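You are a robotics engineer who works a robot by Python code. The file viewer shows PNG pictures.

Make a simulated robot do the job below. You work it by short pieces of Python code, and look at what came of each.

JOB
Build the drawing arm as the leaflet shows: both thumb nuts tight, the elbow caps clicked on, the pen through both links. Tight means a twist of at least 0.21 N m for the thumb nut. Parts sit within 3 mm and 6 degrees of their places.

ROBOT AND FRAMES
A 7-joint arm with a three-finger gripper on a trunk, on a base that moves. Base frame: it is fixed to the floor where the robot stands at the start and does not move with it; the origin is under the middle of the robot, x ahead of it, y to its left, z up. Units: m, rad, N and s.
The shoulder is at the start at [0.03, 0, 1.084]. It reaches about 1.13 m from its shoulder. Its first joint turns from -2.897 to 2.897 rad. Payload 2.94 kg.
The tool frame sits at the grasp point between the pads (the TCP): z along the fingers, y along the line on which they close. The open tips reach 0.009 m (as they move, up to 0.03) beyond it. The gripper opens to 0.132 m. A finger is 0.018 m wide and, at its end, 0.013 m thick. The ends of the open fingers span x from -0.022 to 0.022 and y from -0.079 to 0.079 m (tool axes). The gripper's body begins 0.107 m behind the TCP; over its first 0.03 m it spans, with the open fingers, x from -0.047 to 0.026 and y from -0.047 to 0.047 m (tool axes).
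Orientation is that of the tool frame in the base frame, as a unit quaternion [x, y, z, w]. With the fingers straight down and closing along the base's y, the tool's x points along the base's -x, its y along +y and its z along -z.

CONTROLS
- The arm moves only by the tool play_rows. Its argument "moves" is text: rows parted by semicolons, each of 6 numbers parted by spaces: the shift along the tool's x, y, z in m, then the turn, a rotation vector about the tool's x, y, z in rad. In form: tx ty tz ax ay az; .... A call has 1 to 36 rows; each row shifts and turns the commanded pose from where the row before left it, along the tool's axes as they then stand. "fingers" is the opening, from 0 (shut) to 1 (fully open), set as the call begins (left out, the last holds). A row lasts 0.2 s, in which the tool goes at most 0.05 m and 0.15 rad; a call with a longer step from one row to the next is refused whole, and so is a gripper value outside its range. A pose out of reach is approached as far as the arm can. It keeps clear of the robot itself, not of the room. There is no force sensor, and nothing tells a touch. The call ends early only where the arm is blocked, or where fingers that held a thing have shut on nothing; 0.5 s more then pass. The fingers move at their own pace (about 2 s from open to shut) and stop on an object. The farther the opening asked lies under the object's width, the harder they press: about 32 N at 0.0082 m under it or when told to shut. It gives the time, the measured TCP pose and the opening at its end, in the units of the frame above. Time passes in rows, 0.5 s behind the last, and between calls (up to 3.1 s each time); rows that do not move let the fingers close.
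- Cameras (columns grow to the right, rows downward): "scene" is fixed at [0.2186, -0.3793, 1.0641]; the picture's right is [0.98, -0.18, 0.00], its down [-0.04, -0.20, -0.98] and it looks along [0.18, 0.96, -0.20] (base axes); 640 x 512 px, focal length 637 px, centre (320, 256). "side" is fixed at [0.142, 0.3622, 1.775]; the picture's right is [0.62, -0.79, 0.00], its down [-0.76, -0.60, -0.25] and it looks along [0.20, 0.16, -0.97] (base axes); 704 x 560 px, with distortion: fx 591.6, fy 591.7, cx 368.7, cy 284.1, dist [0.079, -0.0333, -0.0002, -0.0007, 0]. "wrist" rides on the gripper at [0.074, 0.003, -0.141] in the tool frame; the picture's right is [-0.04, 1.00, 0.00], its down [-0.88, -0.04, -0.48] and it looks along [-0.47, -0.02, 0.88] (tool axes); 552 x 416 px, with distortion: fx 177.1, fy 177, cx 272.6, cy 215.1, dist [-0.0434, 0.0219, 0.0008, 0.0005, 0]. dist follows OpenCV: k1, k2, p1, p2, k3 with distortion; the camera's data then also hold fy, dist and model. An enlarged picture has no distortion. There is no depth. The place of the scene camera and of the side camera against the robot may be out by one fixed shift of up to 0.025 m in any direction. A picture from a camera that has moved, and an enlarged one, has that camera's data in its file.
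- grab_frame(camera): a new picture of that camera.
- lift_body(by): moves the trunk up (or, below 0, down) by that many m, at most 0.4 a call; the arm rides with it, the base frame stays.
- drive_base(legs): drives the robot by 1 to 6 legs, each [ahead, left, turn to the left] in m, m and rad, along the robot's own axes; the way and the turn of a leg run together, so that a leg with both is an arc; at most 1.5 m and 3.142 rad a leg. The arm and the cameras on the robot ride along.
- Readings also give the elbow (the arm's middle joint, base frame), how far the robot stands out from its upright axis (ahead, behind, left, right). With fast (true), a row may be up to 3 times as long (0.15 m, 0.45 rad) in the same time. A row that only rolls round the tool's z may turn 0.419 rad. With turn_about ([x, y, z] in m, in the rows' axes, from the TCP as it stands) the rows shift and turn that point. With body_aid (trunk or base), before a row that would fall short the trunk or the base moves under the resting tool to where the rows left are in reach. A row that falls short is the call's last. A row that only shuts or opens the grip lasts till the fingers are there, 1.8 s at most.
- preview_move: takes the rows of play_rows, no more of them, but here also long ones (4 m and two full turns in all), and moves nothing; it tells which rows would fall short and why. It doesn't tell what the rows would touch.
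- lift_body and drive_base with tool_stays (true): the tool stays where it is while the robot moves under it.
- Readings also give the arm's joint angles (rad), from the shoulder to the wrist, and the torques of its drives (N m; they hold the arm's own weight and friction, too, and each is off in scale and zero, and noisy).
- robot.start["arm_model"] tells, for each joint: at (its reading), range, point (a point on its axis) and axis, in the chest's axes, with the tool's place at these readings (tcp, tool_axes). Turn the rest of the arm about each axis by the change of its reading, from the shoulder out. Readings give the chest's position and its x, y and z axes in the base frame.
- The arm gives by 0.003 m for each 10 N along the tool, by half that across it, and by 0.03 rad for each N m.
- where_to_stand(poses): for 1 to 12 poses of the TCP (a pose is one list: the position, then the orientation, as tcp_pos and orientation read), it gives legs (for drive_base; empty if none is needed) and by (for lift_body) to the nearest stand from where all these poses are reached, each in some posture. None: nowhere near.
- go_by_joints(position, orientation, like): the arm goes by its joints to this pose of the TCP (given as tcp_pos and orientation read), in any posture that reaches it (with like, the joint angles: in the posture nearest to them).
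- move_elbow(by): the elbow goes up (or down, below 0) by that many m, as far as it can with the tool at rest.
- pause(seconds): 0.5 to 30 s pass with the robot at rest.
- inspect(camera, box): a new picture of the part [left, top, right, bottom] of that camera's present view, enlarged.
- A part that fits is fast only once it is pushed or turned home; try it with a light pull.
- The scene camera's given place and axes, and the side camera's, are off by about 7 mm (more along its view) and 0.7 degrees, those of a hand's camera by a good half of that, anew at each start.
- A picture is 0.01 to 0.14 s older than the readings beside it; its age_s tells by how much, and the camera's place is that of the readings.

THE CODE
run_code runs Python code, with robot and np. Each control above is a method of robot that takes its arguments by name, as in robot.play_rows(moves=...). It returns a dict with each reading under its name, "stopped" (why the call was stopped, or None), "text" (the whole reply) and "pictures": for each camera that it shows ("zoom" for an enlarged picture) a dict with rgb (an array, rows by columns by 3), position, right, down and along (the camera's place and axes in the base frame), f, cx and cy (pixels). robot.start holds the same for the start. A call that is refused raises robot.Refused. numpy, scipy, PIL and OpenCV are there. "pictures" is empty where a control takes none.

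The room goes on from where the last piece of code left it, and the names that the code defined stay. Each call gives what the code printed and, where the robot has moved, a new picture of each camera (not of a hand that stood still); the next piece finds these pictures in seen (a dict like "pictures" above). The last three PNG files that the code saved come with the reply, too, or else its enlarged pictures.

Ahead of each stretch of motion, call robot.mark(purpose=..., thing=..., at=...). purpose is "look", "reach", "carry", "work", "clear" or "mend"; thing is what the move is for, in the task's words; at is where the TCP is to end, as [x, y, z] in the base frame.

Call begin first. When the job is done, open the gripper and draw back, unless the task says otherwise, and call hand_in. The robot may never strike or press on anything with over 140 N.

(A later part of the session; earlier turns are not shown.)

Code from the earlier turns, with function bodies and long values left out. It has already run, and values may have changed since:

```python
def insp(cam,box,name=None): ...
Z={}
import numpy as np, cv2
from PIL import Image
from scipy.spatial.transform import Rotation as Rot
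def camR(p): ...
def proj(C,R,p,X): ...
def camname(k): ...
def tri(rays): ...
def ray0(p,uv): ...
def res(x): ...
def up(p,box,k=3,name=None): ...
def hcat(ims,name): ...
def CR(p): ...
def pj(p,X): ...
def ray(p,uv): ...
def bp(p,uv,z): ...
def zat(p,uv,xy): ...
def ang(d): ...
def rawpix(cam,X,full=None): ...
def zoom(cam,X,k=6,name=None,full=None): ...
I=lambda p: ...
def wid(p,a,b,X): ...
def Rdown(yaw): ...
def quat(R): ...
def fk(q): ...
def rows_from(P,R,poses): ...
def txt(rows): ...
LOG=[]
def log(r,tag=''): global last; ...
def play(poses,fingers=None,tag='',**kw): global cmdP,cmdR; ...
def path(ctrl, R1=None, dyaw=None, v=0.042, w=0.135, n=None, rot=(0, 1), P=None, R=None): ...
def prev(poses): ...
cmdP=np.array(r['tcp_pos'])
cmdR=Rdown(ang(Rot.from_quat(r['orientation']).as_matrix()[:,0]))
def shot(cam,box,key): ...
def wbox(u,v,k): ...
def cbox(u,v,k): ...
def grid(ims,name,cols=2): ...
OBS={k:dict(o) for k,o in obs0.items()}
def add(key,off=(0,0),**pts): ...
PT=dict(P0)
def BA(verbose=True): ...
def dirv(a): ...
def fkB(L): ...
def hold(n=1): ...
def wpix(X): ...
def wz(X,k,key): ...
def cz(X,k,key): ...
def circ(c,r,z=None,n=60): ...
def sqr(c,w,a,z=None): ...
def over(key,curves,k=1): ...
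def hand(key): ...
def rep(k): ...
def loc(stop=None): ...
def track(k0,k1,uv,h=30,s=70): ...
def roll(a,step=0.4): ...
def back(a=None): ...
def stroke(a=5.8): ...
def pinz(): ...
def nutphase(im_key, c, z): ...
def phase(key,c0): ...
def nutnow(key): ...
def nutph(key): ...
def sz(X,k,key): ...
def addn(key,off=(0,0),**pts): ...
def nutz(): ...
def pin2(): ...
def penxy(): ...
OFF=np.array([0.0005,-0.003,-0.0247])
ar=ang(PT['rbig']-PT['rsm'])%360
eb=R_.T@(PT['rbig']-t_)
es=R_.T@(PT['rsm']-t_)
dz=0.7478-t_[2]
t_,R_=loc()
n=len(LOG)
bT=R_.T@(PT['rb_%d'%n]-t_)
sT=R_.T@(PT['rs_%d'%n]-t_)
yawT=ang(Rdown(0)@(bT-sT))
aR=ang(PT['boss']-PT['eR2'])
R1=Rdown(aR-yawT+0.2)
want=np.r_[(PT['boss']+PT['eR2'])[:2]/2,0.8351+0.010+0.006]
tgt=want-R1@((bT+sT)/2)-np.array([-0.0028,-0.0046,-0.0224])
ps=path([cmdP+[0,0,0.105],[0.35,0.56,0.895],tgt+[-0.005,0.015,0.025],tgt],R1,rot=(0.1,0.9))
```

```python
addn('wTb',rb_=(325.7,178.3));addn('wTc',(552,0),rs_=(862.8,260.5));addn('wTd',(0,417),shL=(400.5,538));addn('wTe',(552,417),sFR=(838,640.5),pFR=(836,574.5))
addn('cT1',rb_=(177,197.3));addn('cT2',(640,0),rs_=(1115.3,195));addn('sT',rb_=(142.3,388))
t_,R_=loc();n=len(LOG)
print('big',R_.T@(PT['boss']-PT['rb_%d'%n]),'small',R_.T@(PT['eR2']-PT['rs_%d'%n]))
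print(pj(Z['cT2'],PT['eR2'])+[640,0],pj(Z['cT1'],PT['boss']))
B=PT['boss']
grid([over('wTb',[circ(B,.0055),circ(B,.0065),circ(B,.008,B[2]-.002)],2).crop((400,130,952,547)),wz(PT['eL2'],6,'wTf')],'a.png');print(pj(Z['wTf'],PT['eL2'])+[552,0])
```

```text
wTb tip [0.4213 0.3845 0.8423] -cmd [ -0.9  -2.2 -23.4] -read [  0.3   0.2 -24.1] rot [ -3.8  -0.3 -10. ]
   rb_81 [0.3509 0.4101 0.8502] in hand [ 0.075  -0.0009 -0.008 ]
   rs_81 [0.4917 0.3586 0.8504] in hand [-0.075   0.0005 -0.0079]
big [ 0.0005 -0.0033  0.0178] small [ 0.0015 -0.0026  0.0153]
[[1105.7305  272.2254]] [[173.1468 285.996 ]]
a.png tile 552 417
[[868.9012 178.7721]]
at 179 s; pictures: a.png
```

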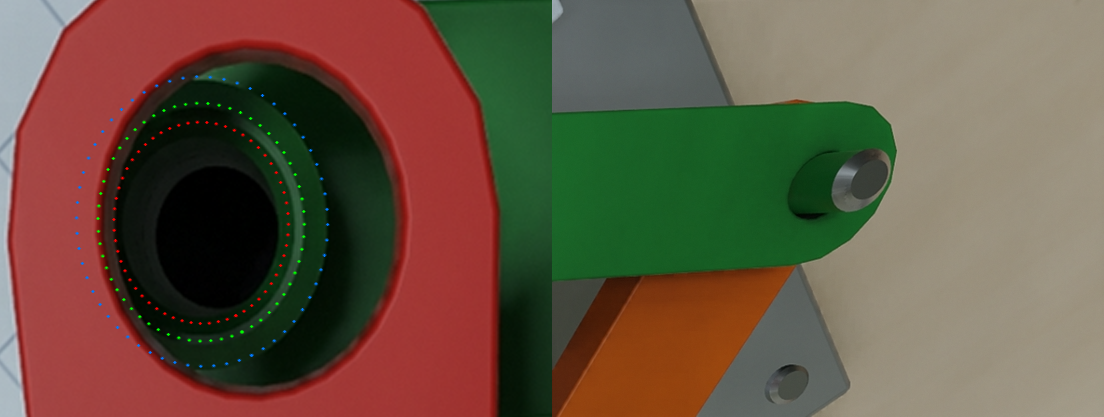

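```python
def retrack(pairs):
    # pairs: (old key, new key); carries the picked marks over to the new pictures
    for k0,k1 in pairs:
        n0,n1=Z[k0]['stop'],Z[k1]['stop'];OBS[k1]={}
        for nme,uv in OBS[k0].items():
            h=int(min(45,uv[0]-1,uv[1]-1,Z[k0]['rgb'].shape[1]-uv[0]-1,Z[k0]['rgb'].shape[0]-uv[1]-1))
            if nme.endswith('_%d'%n0):
                new=nme[:-len(str(n0))]+str(n1)
                if Z[k0]['cam'][0]=='w':
                    p0,p1=Z[k0],Z[k1];OBS[k1][new]=((uv[0]-p0['cx'])/p0['f']*p1['f']+p1['cx'],(uv[1]-p0['cy'])/p0['f']*p1['f']+p1['cy'])
                else: OBS[k1][new]=tuple(track(k0,k1,uv,min(h,HH.get(k0[0],22)),70))
            else: OBS[k1][nme]=tuple(track(k0,k1,uv,min(h,20),50))
HH={'s':40,'c':24}
d=cmdR@np.array([0.0012,-0.003,0.0033]);R1=cmdR@Rot.from_rotvec([0,0,-0.0047]).as_matrix()
r=play([(cmdP+d*0.6,R1),(cmdP+d,R1)],tag='centre red')
def redshots(s):
    grid([wz(PT['boss'],7,'w%sb'%s),wz(PT['eR2'],7,'w%sc'%s),wz((PT['shL']+PT['shR'])/2,3.6,'w%sd'%s),wz((PT['pFR']+PT['sFR'])/2,5,'w%se'%s)][:2],'c.png')
    grid([cz(PT['boss']+[0.03,0,0.005],6.4,'c%s1'%s),cz(PT['eR2']+[-0.03,0,0.005],6.4,'c%s2'%s)],'a.png');sz((PT['boss']+PT['eR2'])/2,5.5,'s'+s);wz(PT['eL2'],6,'w%sf'%s)
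addn('wTf',(552,0),eL2=(869,178.5))
redshots('U');retrack([(k.replace('#','T'),k.replace('#','U')) for k in('w#b','w#c','w#d','w#e','w#f','c#2','s#')])
t_,R_=loc();n=len(LOG)
print('big',R_.T@(PT['boss']-PT['rb_%d'%n]),'small',R_.T@(PT['eR2']-PT['rs_%d'%n]))
```

```text
centre red t 180.0 stopped None | cmd [0.42   0.3843 0.8624] meas-cmd mm [ 0.6 -2.5  1.7] rot mrad [-8.2 -0.6 -4.7] w 0.0256
   q [-0.356, 0.009, 0.67, 1.862, -0.01, 0.6, 0.916] tau [0.15, -20.73, -18.84, -9.49, 0.14, 0.03, -0.13] trunk -0.148
c.png tile 552 417
a.png tile 640 512
wUb tip [0.4195 0.382  0.839 ] -cmd [ -0.5  -2.4 -23.4] -read [ -1.1   0.2 -25.1] rot [-5.3  0.3 -5.3]
   rb_82 [0.3489 0.4069 0.847 ] in hand [ 0.0749 -0.0009 -0.0081]
   rs_82 [0.4901 0.3567 0.8471] in hand [-0.0749  0.0005 -0.008 ]
big [-0.0002  0.0004  0.0146] small [ 0.0006 -0.0002  0.012 ]
at 180 s; pictures: scene, wrist, side, c.png, a.png
```

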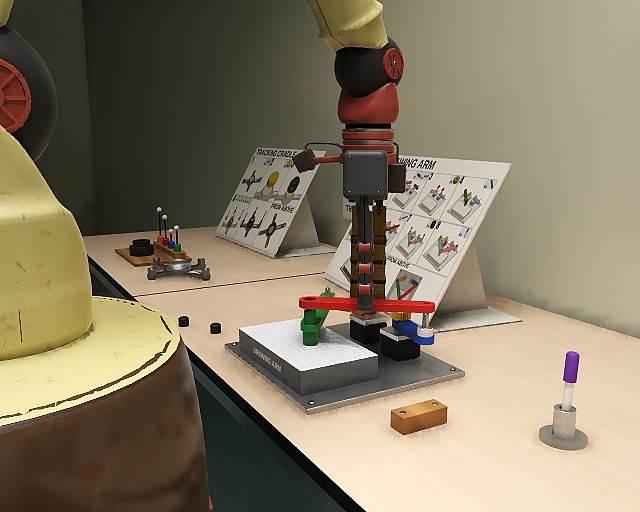

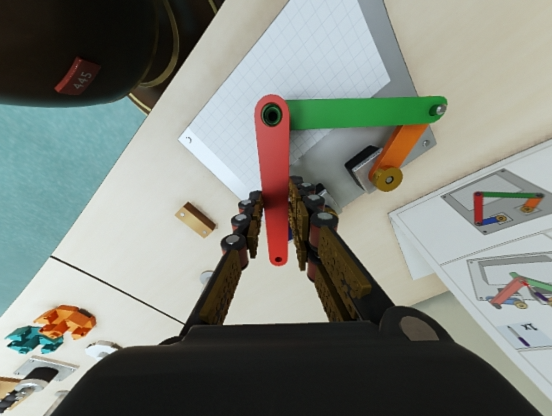

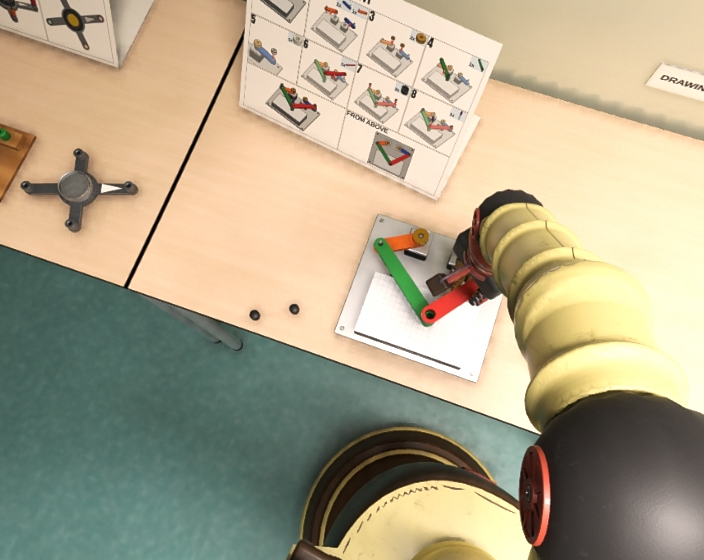

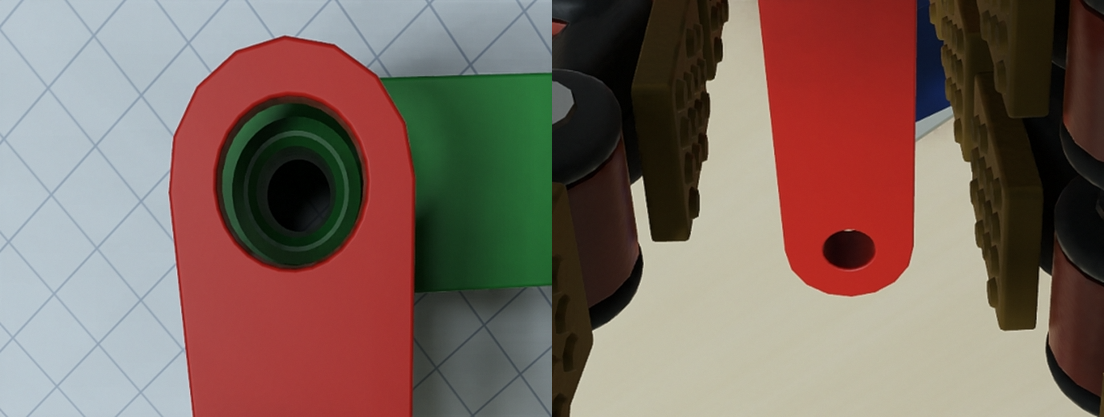

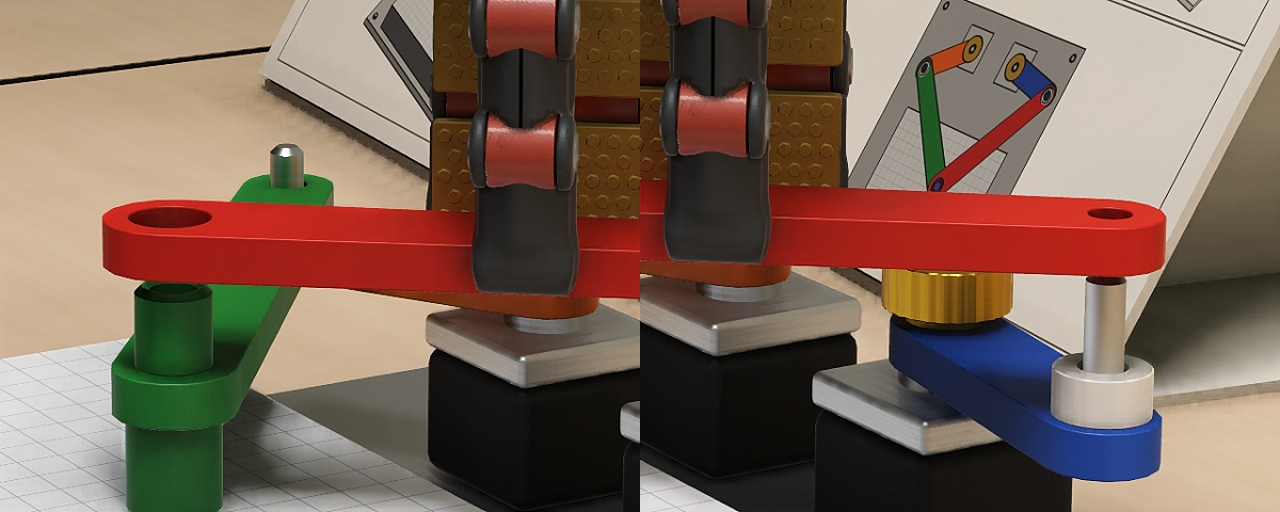

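```python
d=cmdR@np.array([0.0006,-0.0004,0])
r=play([(cmdP+d+[0,0,z],cmdR) for z in(-0.0015,-0.0035,-0.006,-0.008)],tag='lower red')
redshots('V');retrack([(k.replace('#','U'),k.replace('#','V')) for k in('w#b','w#c','w#d','w#e','w#f','c#2','s#')])
t_,R_=loc();n=len(LOG)
print('big',R_.T@(PT['boss']-PT['rb_%d'%n]),'small',R_.T@(PT['eR2']-PT['rs_%d'%n]))
```

```text
lower red t 181.0 stopped None | cmd [0.4193 0.3841 0.8544] meas-cmd mm [ 0.7 -2.7  1.1] rot mrad [-7.9  1.4 -4.7] w 0.0256
   q [-0.354, 0.021, 0.679, 1.859, -0.01, 0.585, 0.913] tau [0.24, -21.32, -19.29, -9.9, -0.18, -0.16, -0.1] trunk -0.148
c.png tile 552 417
a.png tile 640 512
wVb tip [0.4194 0.3816 0.8311] -cmd [  0.1  -2.6 -23.3] -read [ -0.6   0.2 -24.4] rot [-6.7  3.  -4.5]
   rb_83 [0.3488 0.4065 0.8392] in hand [ 0.0749 -0.0009 -0.008 ]
   rs_83 [0.4902 0.3564 0.839 ] in hand [-0.0751  0.0005 -0.0079]
big [-0.0002  0.0009  0.0068] small [0.0008 0.0001 0.0039]
at 181 s; pictures: scene, wrist, side, c.png, a.png
```

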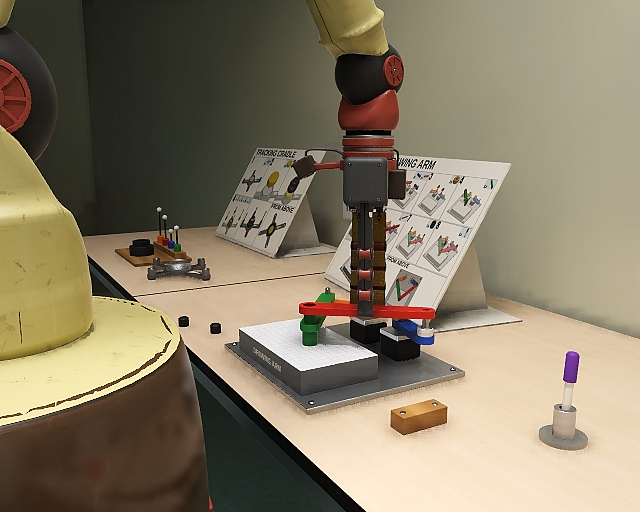

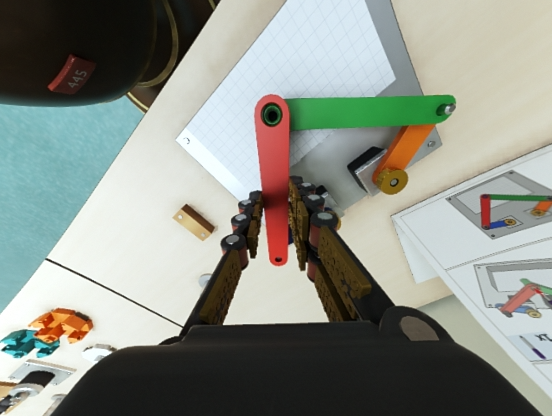

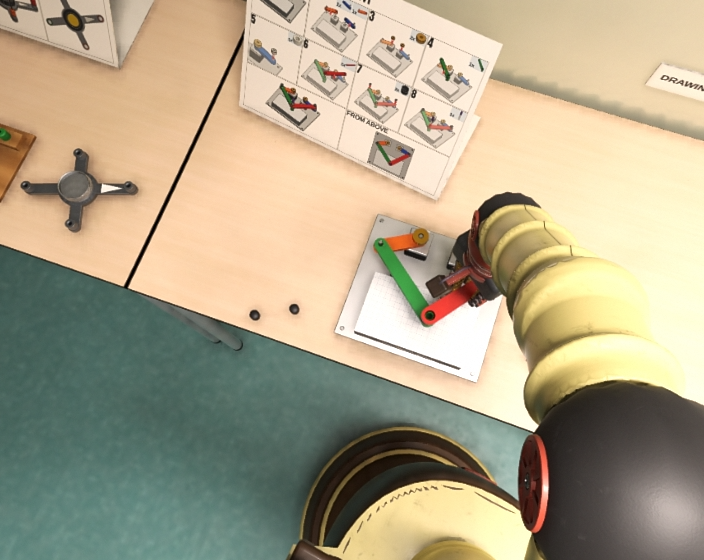

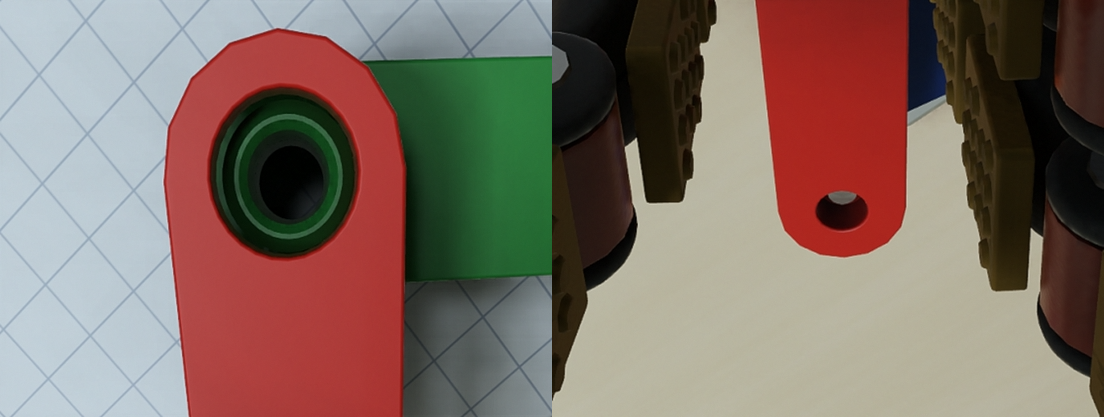

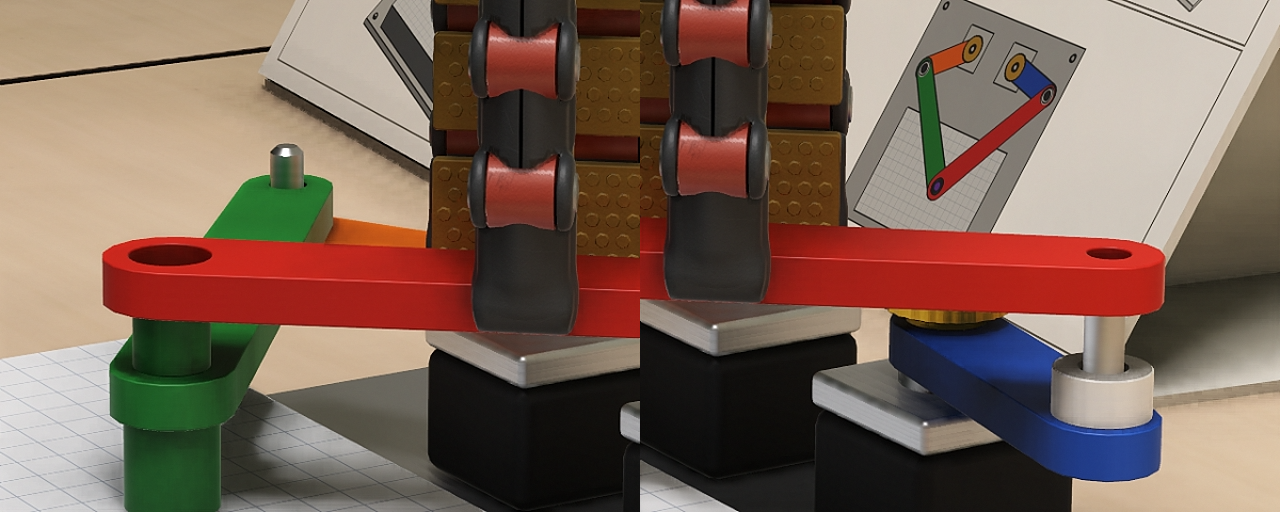

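```python
d=cmdR@np.array([0.0005,0.0003,0.0146])
r=play(path([cmdP+[d[0],d[1],-0.004],cmdP+d],v=0.005),tag='seat red')
redshots('W');print(fkB(LOG[-1])[0]-fkB(LOG[-2])[0])
print(PT['cA'],PT['cB'])
grid([cz((PT['cA']+PT['cB'])/2,10,'cCaps'),sz((PT['cA']+PT['cB'])/2,10,'sCaps')],'b.png')
```

```text
seat red t 182.5 stopped None | cmd [0.419  0.3846 0.8398] meas-cmd mm [-0.3 -3.   1.7] rot mrad [ 0.   0.  -4.7] w 0.0256
   q [-0.354, 0.038, 0.695, 1.854, -0.003, 0.55, 0.908] tau [-0.04, -19.26, -18.15, -9.21, 0.12, 0.13, -0.09] trunk -0.148
c.png tile 552 417
a.png tile 640 512
[ 0.0003  0.0012 -0.0131]
[0.1795 0.6499 0.7614] [0.2303 0.603  0.7611]
b.png tile 704 563
at 183 s; pictures: scene, wrist, side, c.png, a.png, b.png
```

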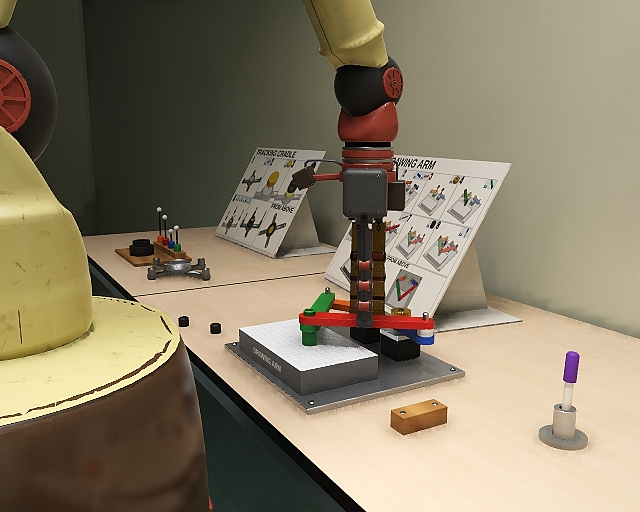

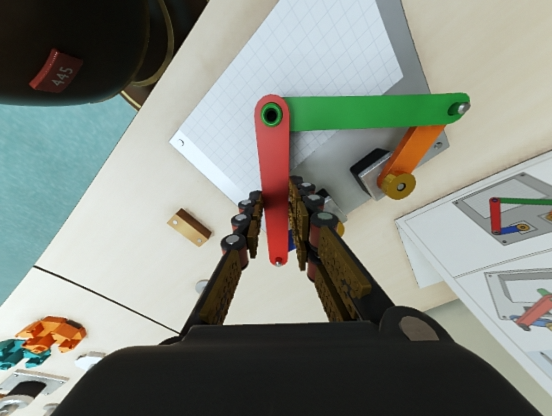

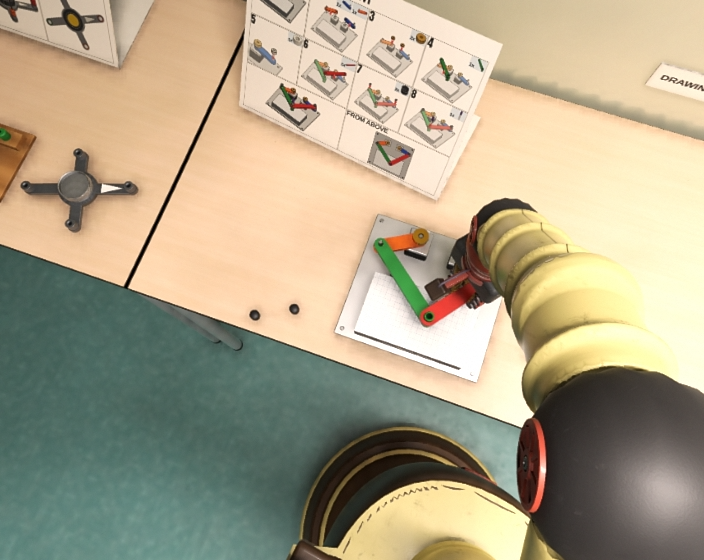

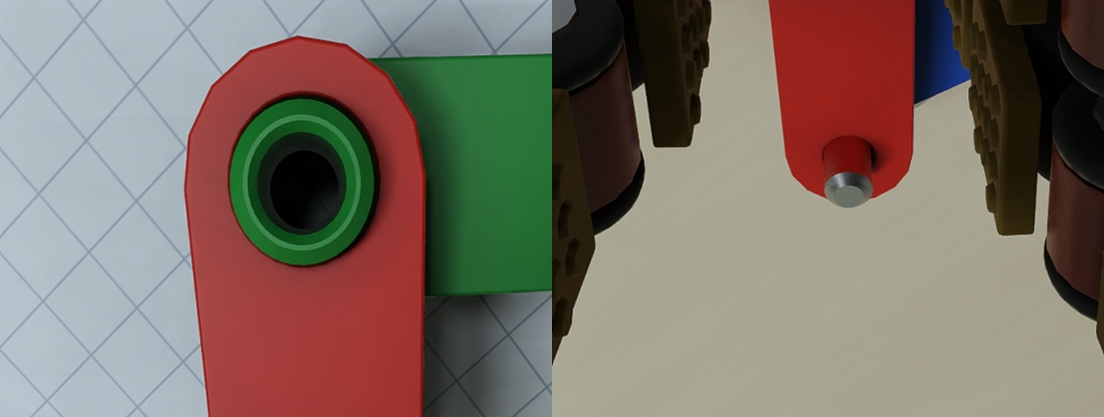

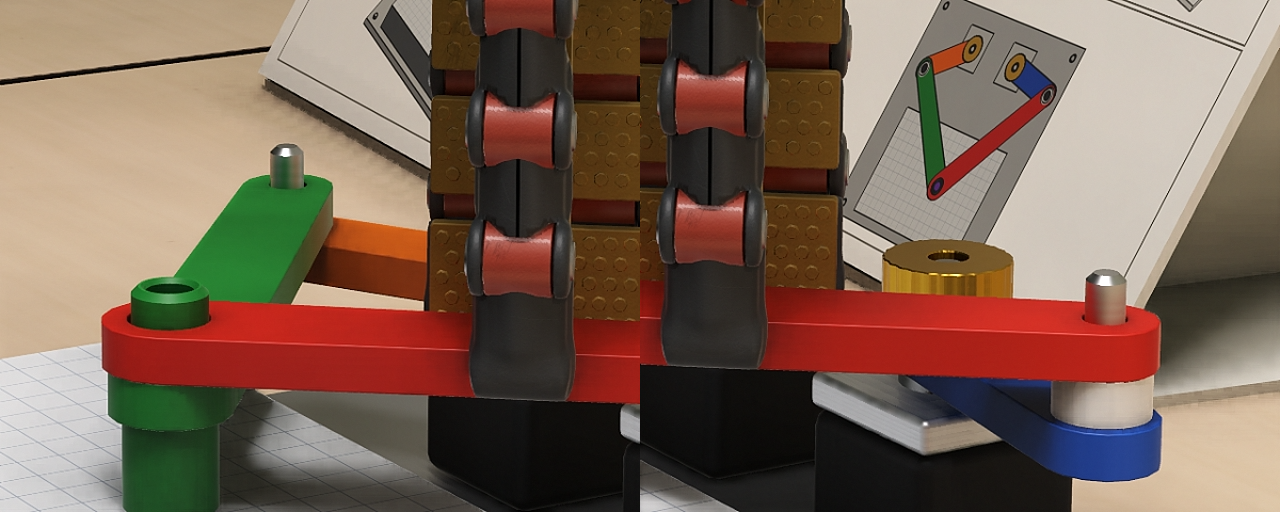

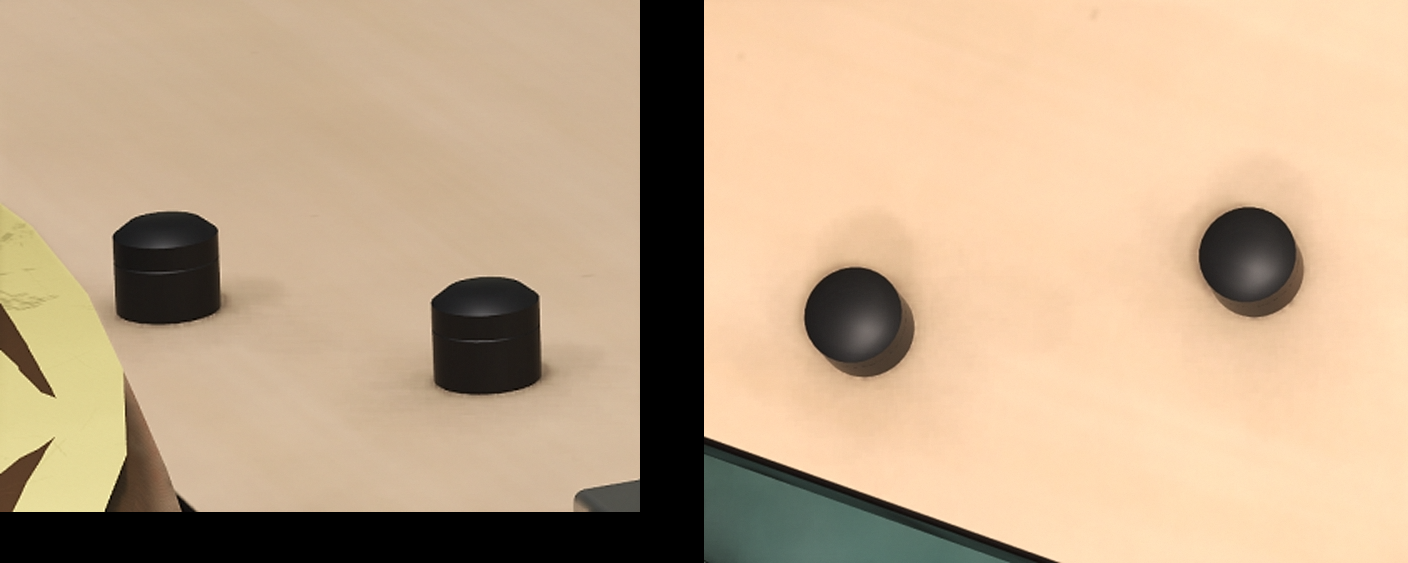

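```python
PT['kA']=tri([ray(Z['cCaps'],(166,234.5)),ray(Z['sCaps'],(853.5-704,314.5))]);PT['kB']=tri([ray(Z['cCaps'],(485,300.5)),ray(Z['sCaps'],(1247.5-704,254.5))]);print(PT['kA'],PT['kB'],zat(Z['cCaps'],(487.5,378),PT['kB']))
robot.mark(purpose='clear',thing='red link',at=(cmdP+[0,0,0.035]).tolist())
r=play(hold(),fingers=0.036/0.132,tag='release red')
OFF=np.array([0.0003,-0.003,-0.0243])
want=PT['kB'].copy();want[2]=0.7503
tgt=want-OFF
robot.mark(purpose='reach',thing='elbow cap',at=tgt.tolist())
ps=path([cmdP+[0,0,0.03],cmdP+[-0.005,0.005,0.05],[0.245,0.585,0.875],tgt+[0,0,0.04],tgt],Rdown(95),rot=(0.12,0.85));prev(ps)
r=play(ps,tag='to cap B')
grid([cz(want+[0,0,0.025],6.4,'cX'),wz(want+[0,0,0.02],5,'wXa')],'a.png')
grid([wz(PT['kA'],5,'wXb'),wz(PT['sBL'],5,'wXc'),wz(PT['sFL'],5,'wXd')],'c.png')
sz((PT['boss']+PT['eR2']+PT['eL2'])/3,3.6,'sX').save('b.png')
```

```text
[0.1796 0.6512 0.7584] [0.2303 0.604  0.7585] [0.2302 0.604  0.7456]
release red t 183.3 stopped None | cmd [0.419  0.3846 0.8398] meas-cmd mm [-0.6 -3.4  1.3] rot mrad [-2.   0.3 -4.7] w 0.0365
   q [-0.354, 0.038, 0.696, 1.854, -0.003, 0.552, 0.911] tau [0.0, -21.07, -18.68, -9.09, 0.16, 0.0, -0.15] trunk -0.148
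15 every row is in reach
to cap B t 186.7 stopped None | cmd [0.23   0.607  0.7746] meas-cmd mm [ 1.8 -1.5 -0.1] rot mrad [-5.7 -0.2 -3.8] w 0.0365
   q [-0.976, 0.244, 0.717, 1.689, -0.007, 0.492, 2.674] tau [-0.73, -25.71, -19.51, -8.72, 0.03, 0.01, -0.11] trunk -0.148
a.png tile 640 512
c.png tile 552 417
at 187 s; pictures: scene, wrist, side, a.png, c.png, b.png
```

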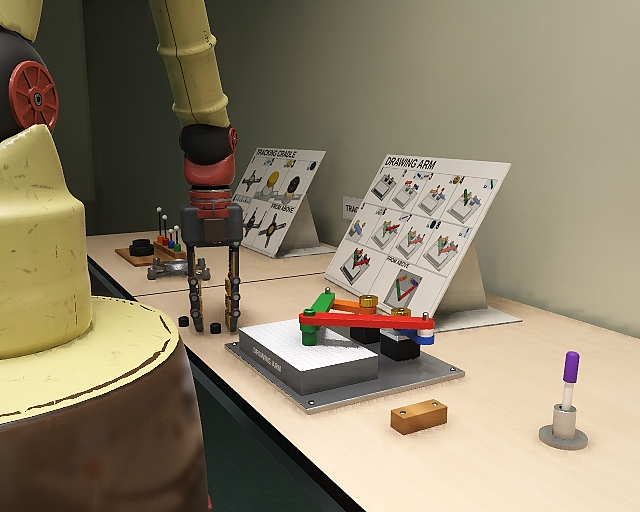

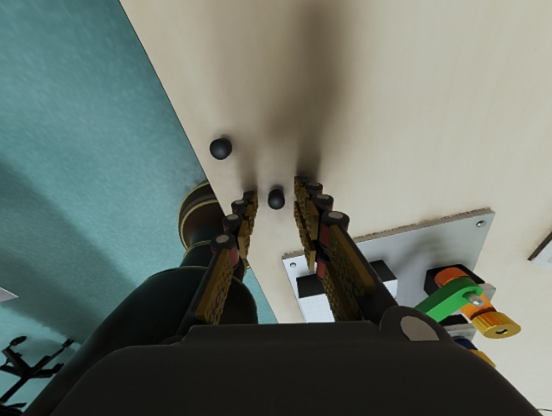

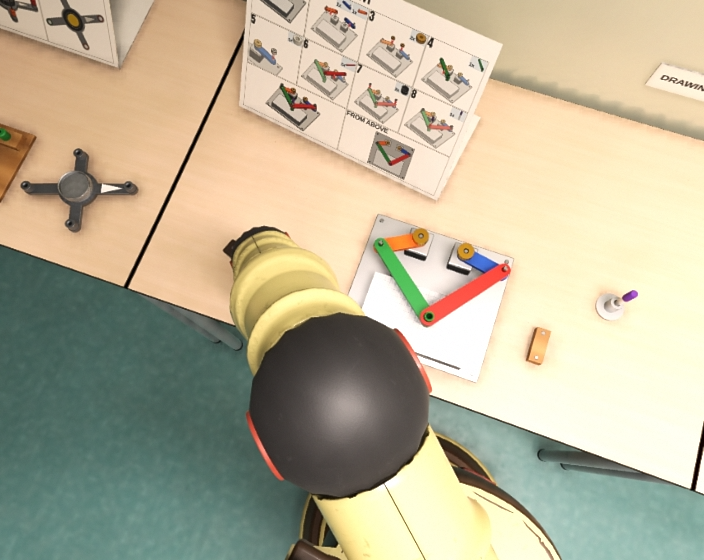

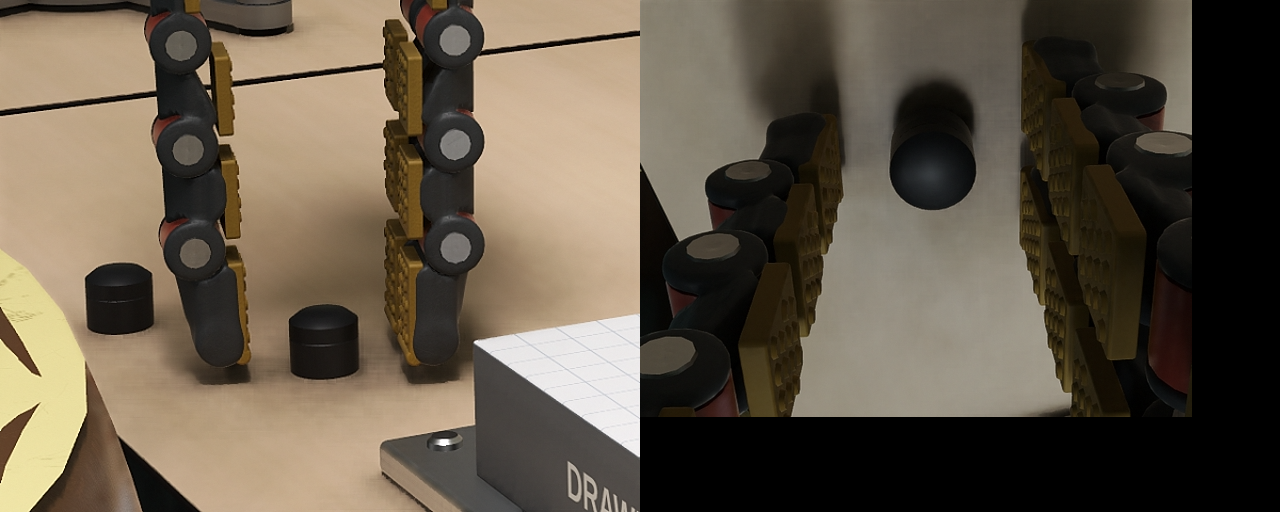

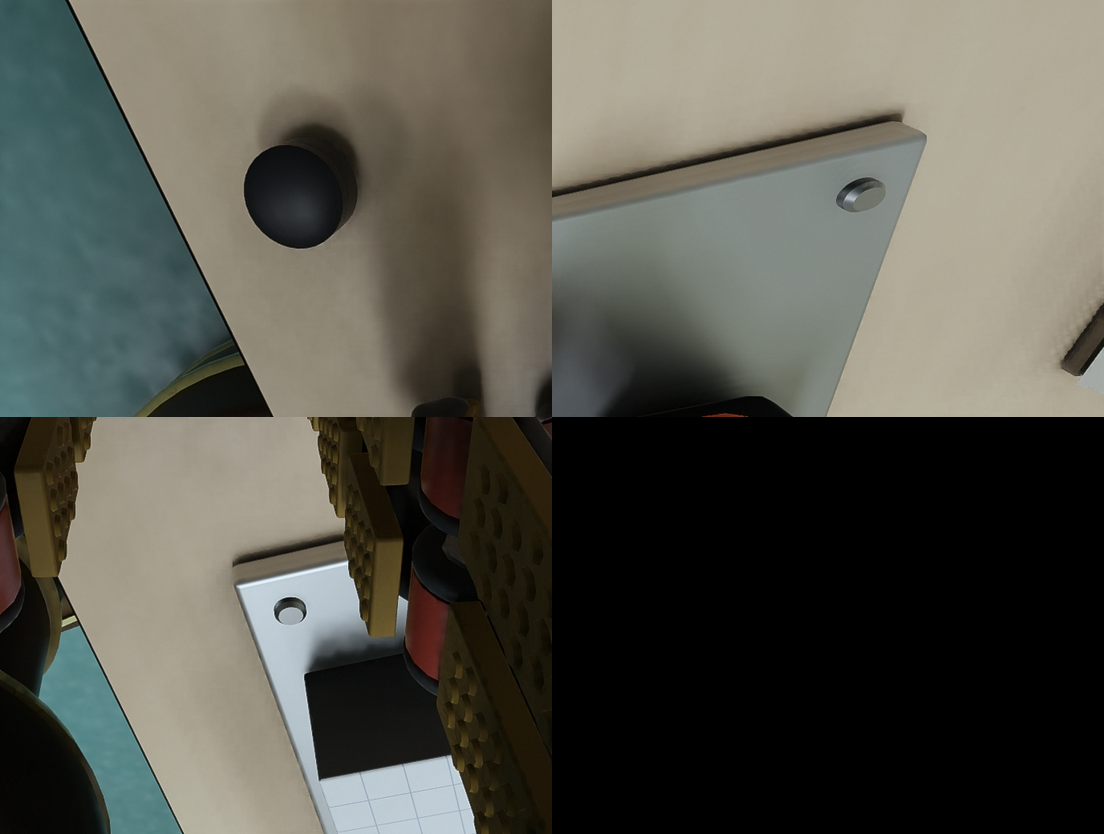

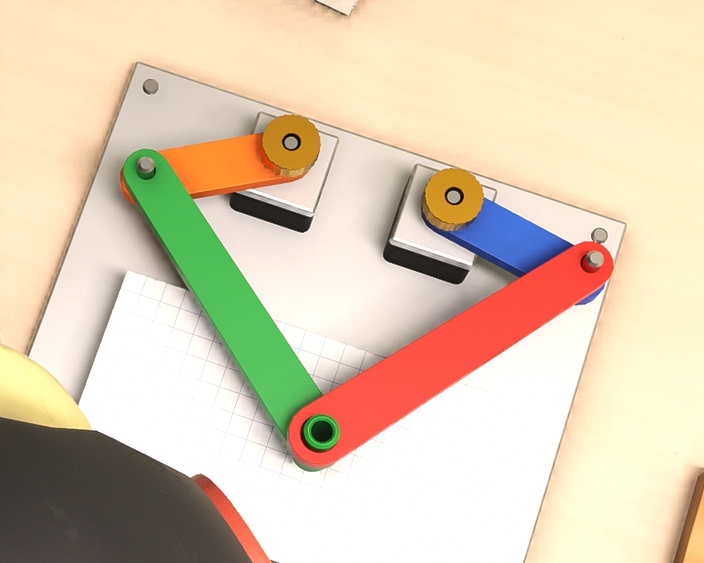

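```python
addn('wXa',(640,0),kB=(933,170));addn('wXb',kA=(294,197));addn('wXc',(552,0),sBL=(865.5,197.5));addn('wXd',(0,417),sFL=(290.5,615))
t_,R_=loc();e=R_.T@(PT['kB']-t_);print(e)
d=cmdR@(e-[0.0002,0.0003,-0.0095]);assert np.linalg.norm(d)<0.004
r=play([(cmdP+d,cmdR)]*5,fingers=0.0,tag='close cap B')
assert 0.012<r['gripper_width']<0.021
grid([cz(want+[0,0,0.025],6.4,'cY'),wz(want+[0,0,0.02],5,'wYa')],'c.png')
X=PT['eL2'];want=X+[0,0,0.0035+0.007]
tgt=want-np.array([-0.0025,-0.003,-0.0232])
robot.mark(purpose='carry',thing='elbow cap',at=(tgt-[0,0,0.016]).tolist())
ps=path([cmdP+[0,0,0.10],tgt+[-0.02,0.005,0.025],tgt],Rdown(80),rot=(0.1,0.9));prev(ps)
r=play(ps,tag='cap over pin')
def capshots(s,marks):
    grid([cz(X+[0,0,0.012],8,'c'+s),wz(X+[0,0,0.008],7,'w%sa'%s)],'a.png')
    return [wz(PT[m],5,'w%s%s'%(s,c)) for m,c in zip(marks,'bcde')]
MK=['shL','sBL','pFL','eR2']
grid(capshots('Z',MK),'b.png')
```

```text
res wXd sFL [-1.2 -0.1]
wXa tip [0.2299 0.6042 0.7511] -cmd [ -0.   -2.9 -23.5] -read [ -1.9  -1.3 -23.4] rot [-2.6 -3.7 -7. ]
[-0.0002  0.0004 -0.0074]
close cap B t 187.9 stopped None | cmd [0.2301 0.6066 0.7725] meas-cmd mm [ 1.9 -2.6  0.4] rot mrad [-5.7 -0.2 -3.8] w 0.016
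   q [-0.974, 0.246, 0.719, 1.689, -0.007, 0.489, 2.672] tau [-0.24, -25.21, -19.69, -8.3, 0.01, 0.04, -0.09] trunk -0.148
c.png tile 640 512
9 every row is in reach
cap over pin t 190.0 stopped None | cmd [0.4038 0.5505 0.8587] meas-cmd mm [ 0.4 -2.8  0.2] rot mrad [-5.4  3.3 -5.3] w 0.0155
   q [-0.634, 0.218, 0.604, 1.62, -0.003, 0.703, 2.588] tau [-0.71, -26.38, -20.67, -10.49, -0.05, 0.03, -0.08] trunk -0.148
a.png tile 640 512
b.png tile 552 417
at 190 s; pictures: scene, wrist, side, c.png, a.png, b.png
```

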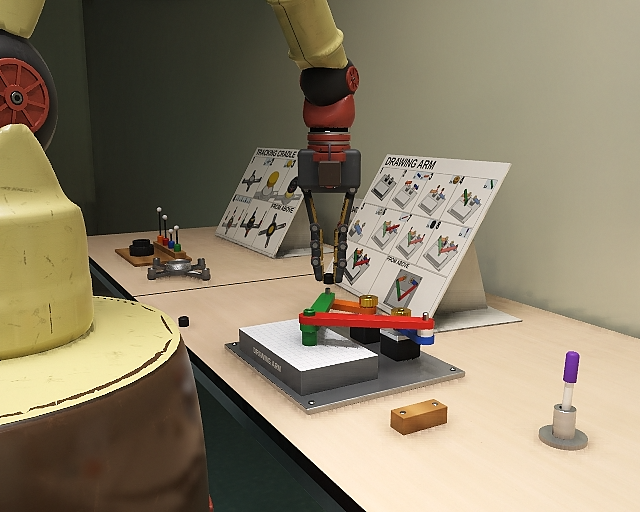

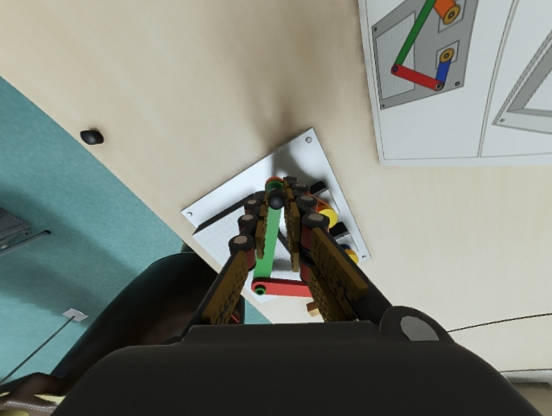

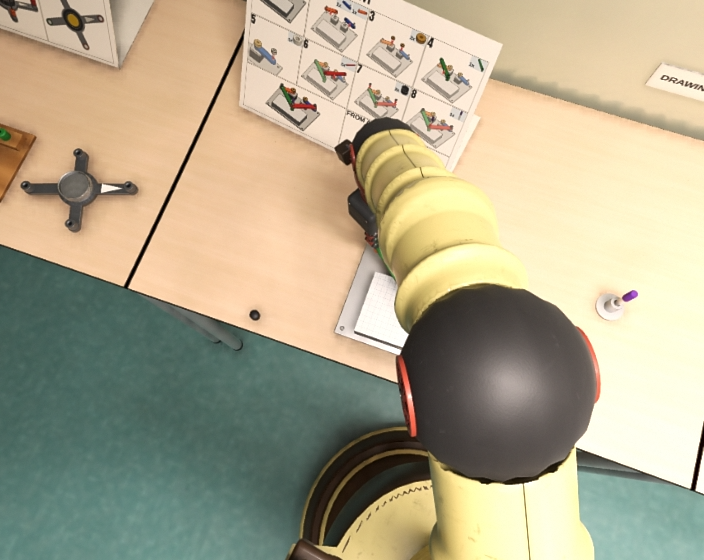

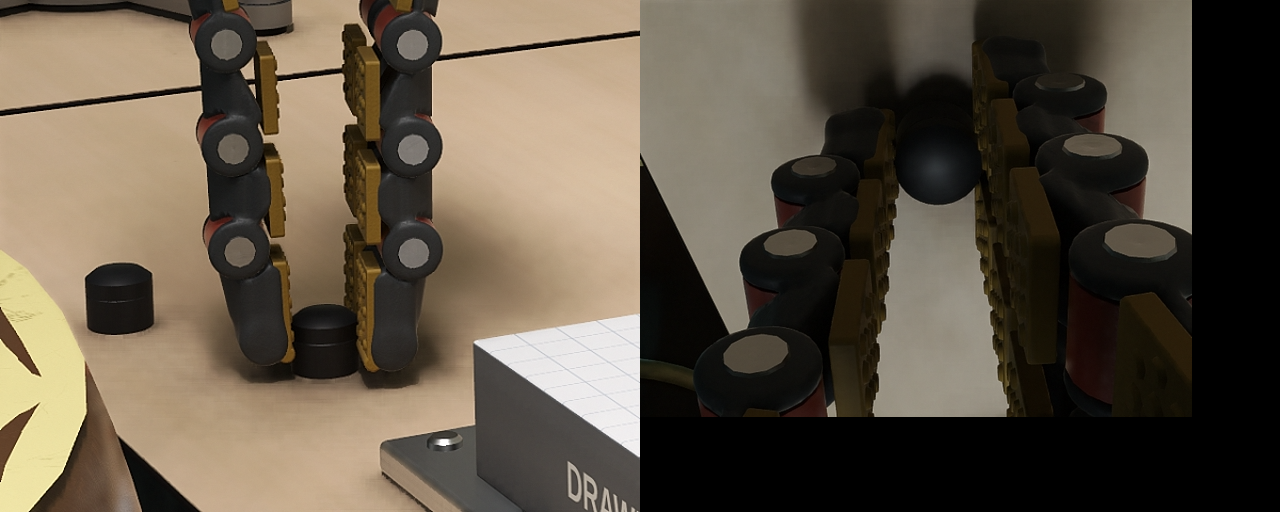

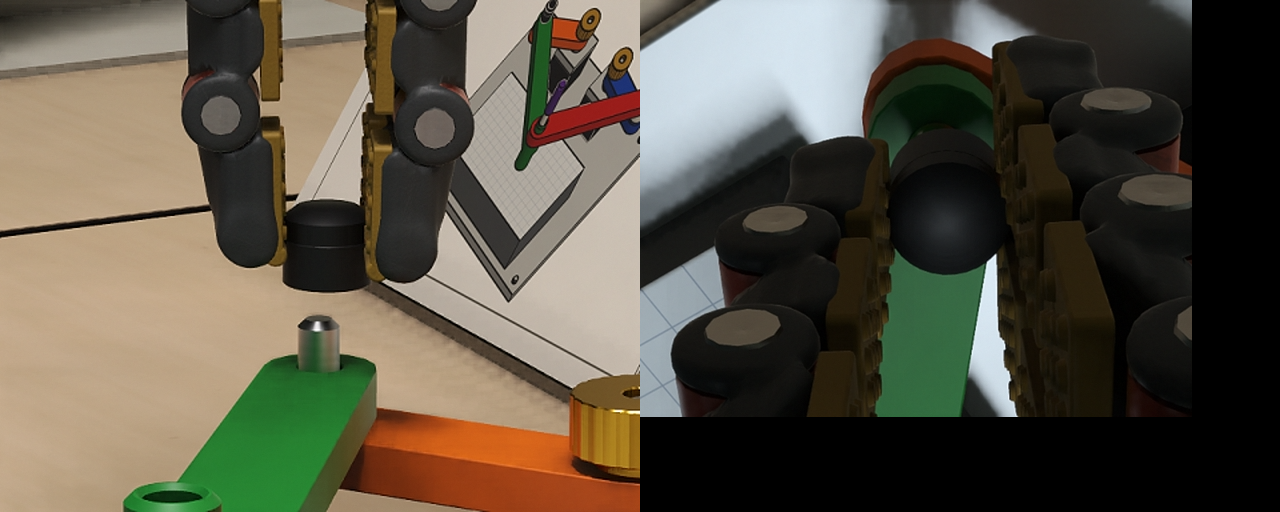

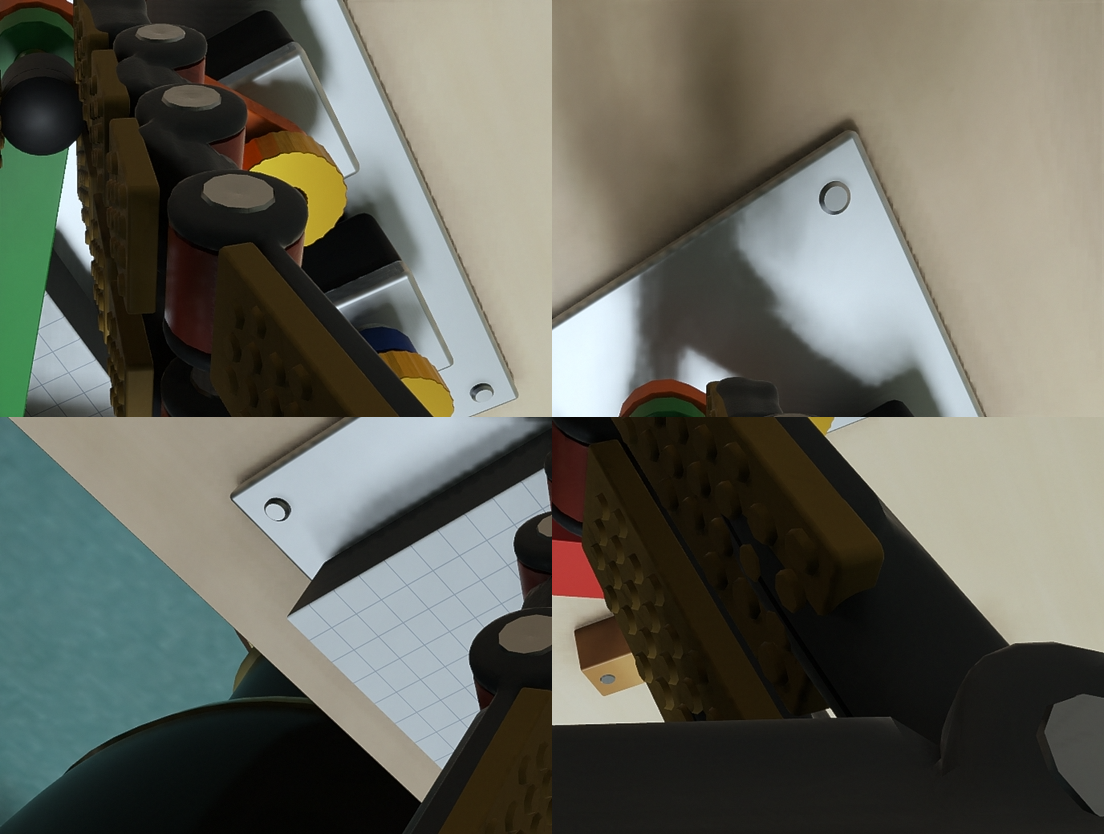

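```python
addn('wZa',(640,0),k_=(947.5,218.8));addn('cZ',k_=(326.5,217));addn('wZb',sBR=(482.5,394));addn('wZc',(552,0),sBL=(835.5,198.5));addn('wZd',(0,417),sFL=(275,512),pFL=(287.5,617))
t_,R_=loc();K=PT['k_%d'%len(LOG)];print(X-K,R_.T@(X-K),pj(Z['cZ'],X))
def bright(im,g=0.55): return Image.fromarray((255*(np.array(im)/255.)**g).astype(np.uint8))
cv=[circ(K,.0085),circ(K,.0085,K[2]-.0129),circ(X,.004,.8153),circ(X,.0025)]
grid([bright(over('cZ',cv,3).crop((780,560,1260,1160))),bright(over('wZa',cv,3).crop((680,280,1160,880)))],'a.png')
```

```text
res wZd sFL [ 1.1 -0.5]
wZa tip [0.4024 0.5479 0.8359] -cmd [ -1.4  -2.6 -22.8] -read [ -1.8   0.2 -23. ] rot [-5.4  0.3 -5.7]
   k_88 [0.4029 0.5482 0.8446] in hand [ 0.0003  0.0004 -0.0088]
[-0.0016 -0.0007 -0.0197] [-0.0008 -0.0015  0.0197] [[319.0274 318.2367]]
a.png tile 480 600
at 190 s; pictures: a.png
```

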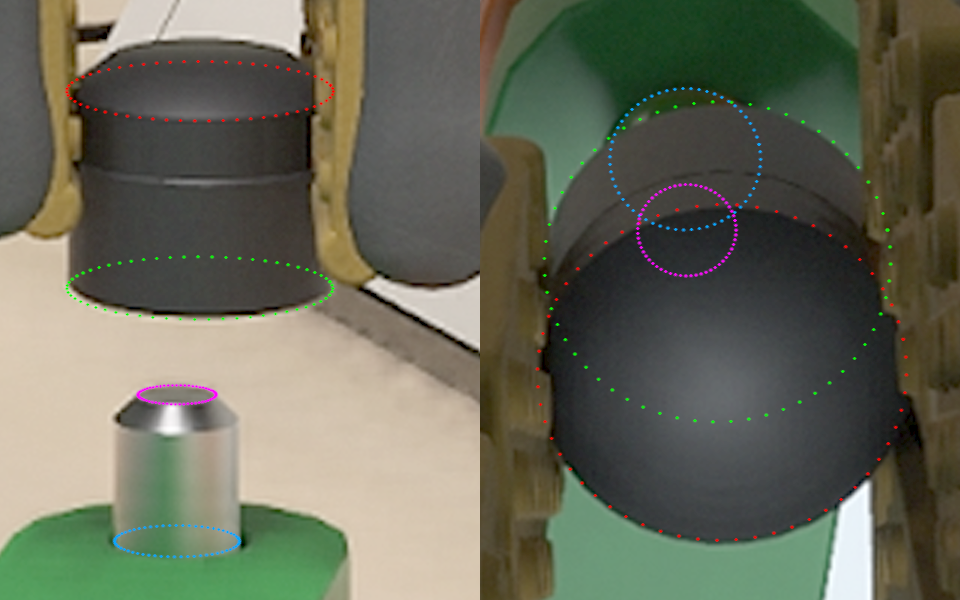

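```python
d=np.array([-0.0015,-0.0007,-0.0056])
r=play([(cmdP+d*0.6,cmdR),(cmdP+d,cmdR)],tag='centre cap')
def capnext(s0,s1,keys='abcd'):
    capshots(s1,MK);retrack([('w'+s0+c,'w'+s1+c) for c in keys])
    n0,n1=Z['c'+s0]['stop'],len(LOG);uv=np.array(OBS['c'+s0]['k_%d'%n0]);OBS['c'+s1]={'k_%d'%n1:tuple(track('c'+s0,'c'+s1,uv+[0,12],40,80)-[0,12])}
    t_,R_=loc();K=PT['k_%d'%n1];print('err',X-K,'tool',R_.T@(X-K),'bottom z',K[2]-.0128);return X-K
e=capnext('Z','Z1')
```

```text
centre cap t 190.8 stopped None | cmd [0.4023 0.5498 0.8531] meas-cmd mm [ 1.9 -2.9 -0.1] rot mrad [-5.4  3.3 -5.3] w 0.0155
   q [-0.632, 0.222, 0.611, 1.621, -0.003, 0.688, 2.585] tau [-0.21, -25.7, -20.66, -10.57, -0.06, 0.0, -0.08] trunk -0.148
a.png tile 640 512
wZ1a tip [0.4023 0.5464 0.8295] -cmd [  0.   -3.4 -23.5] -read [ -1.9  -0.5 -23.5] rot [-5.7  0.2 -6.1]
   k_89 [0.4027 0.5468 0.8384] in hand [ 0.0004  0.0004 -0.0089]
err [-0.0014  0.0008 -0.0135] tool [ 0.0006 -0.0016  0.0135] bottom z 0.8256187220925748
at 191 s; pictures: scene, wrist, side, a.png
```

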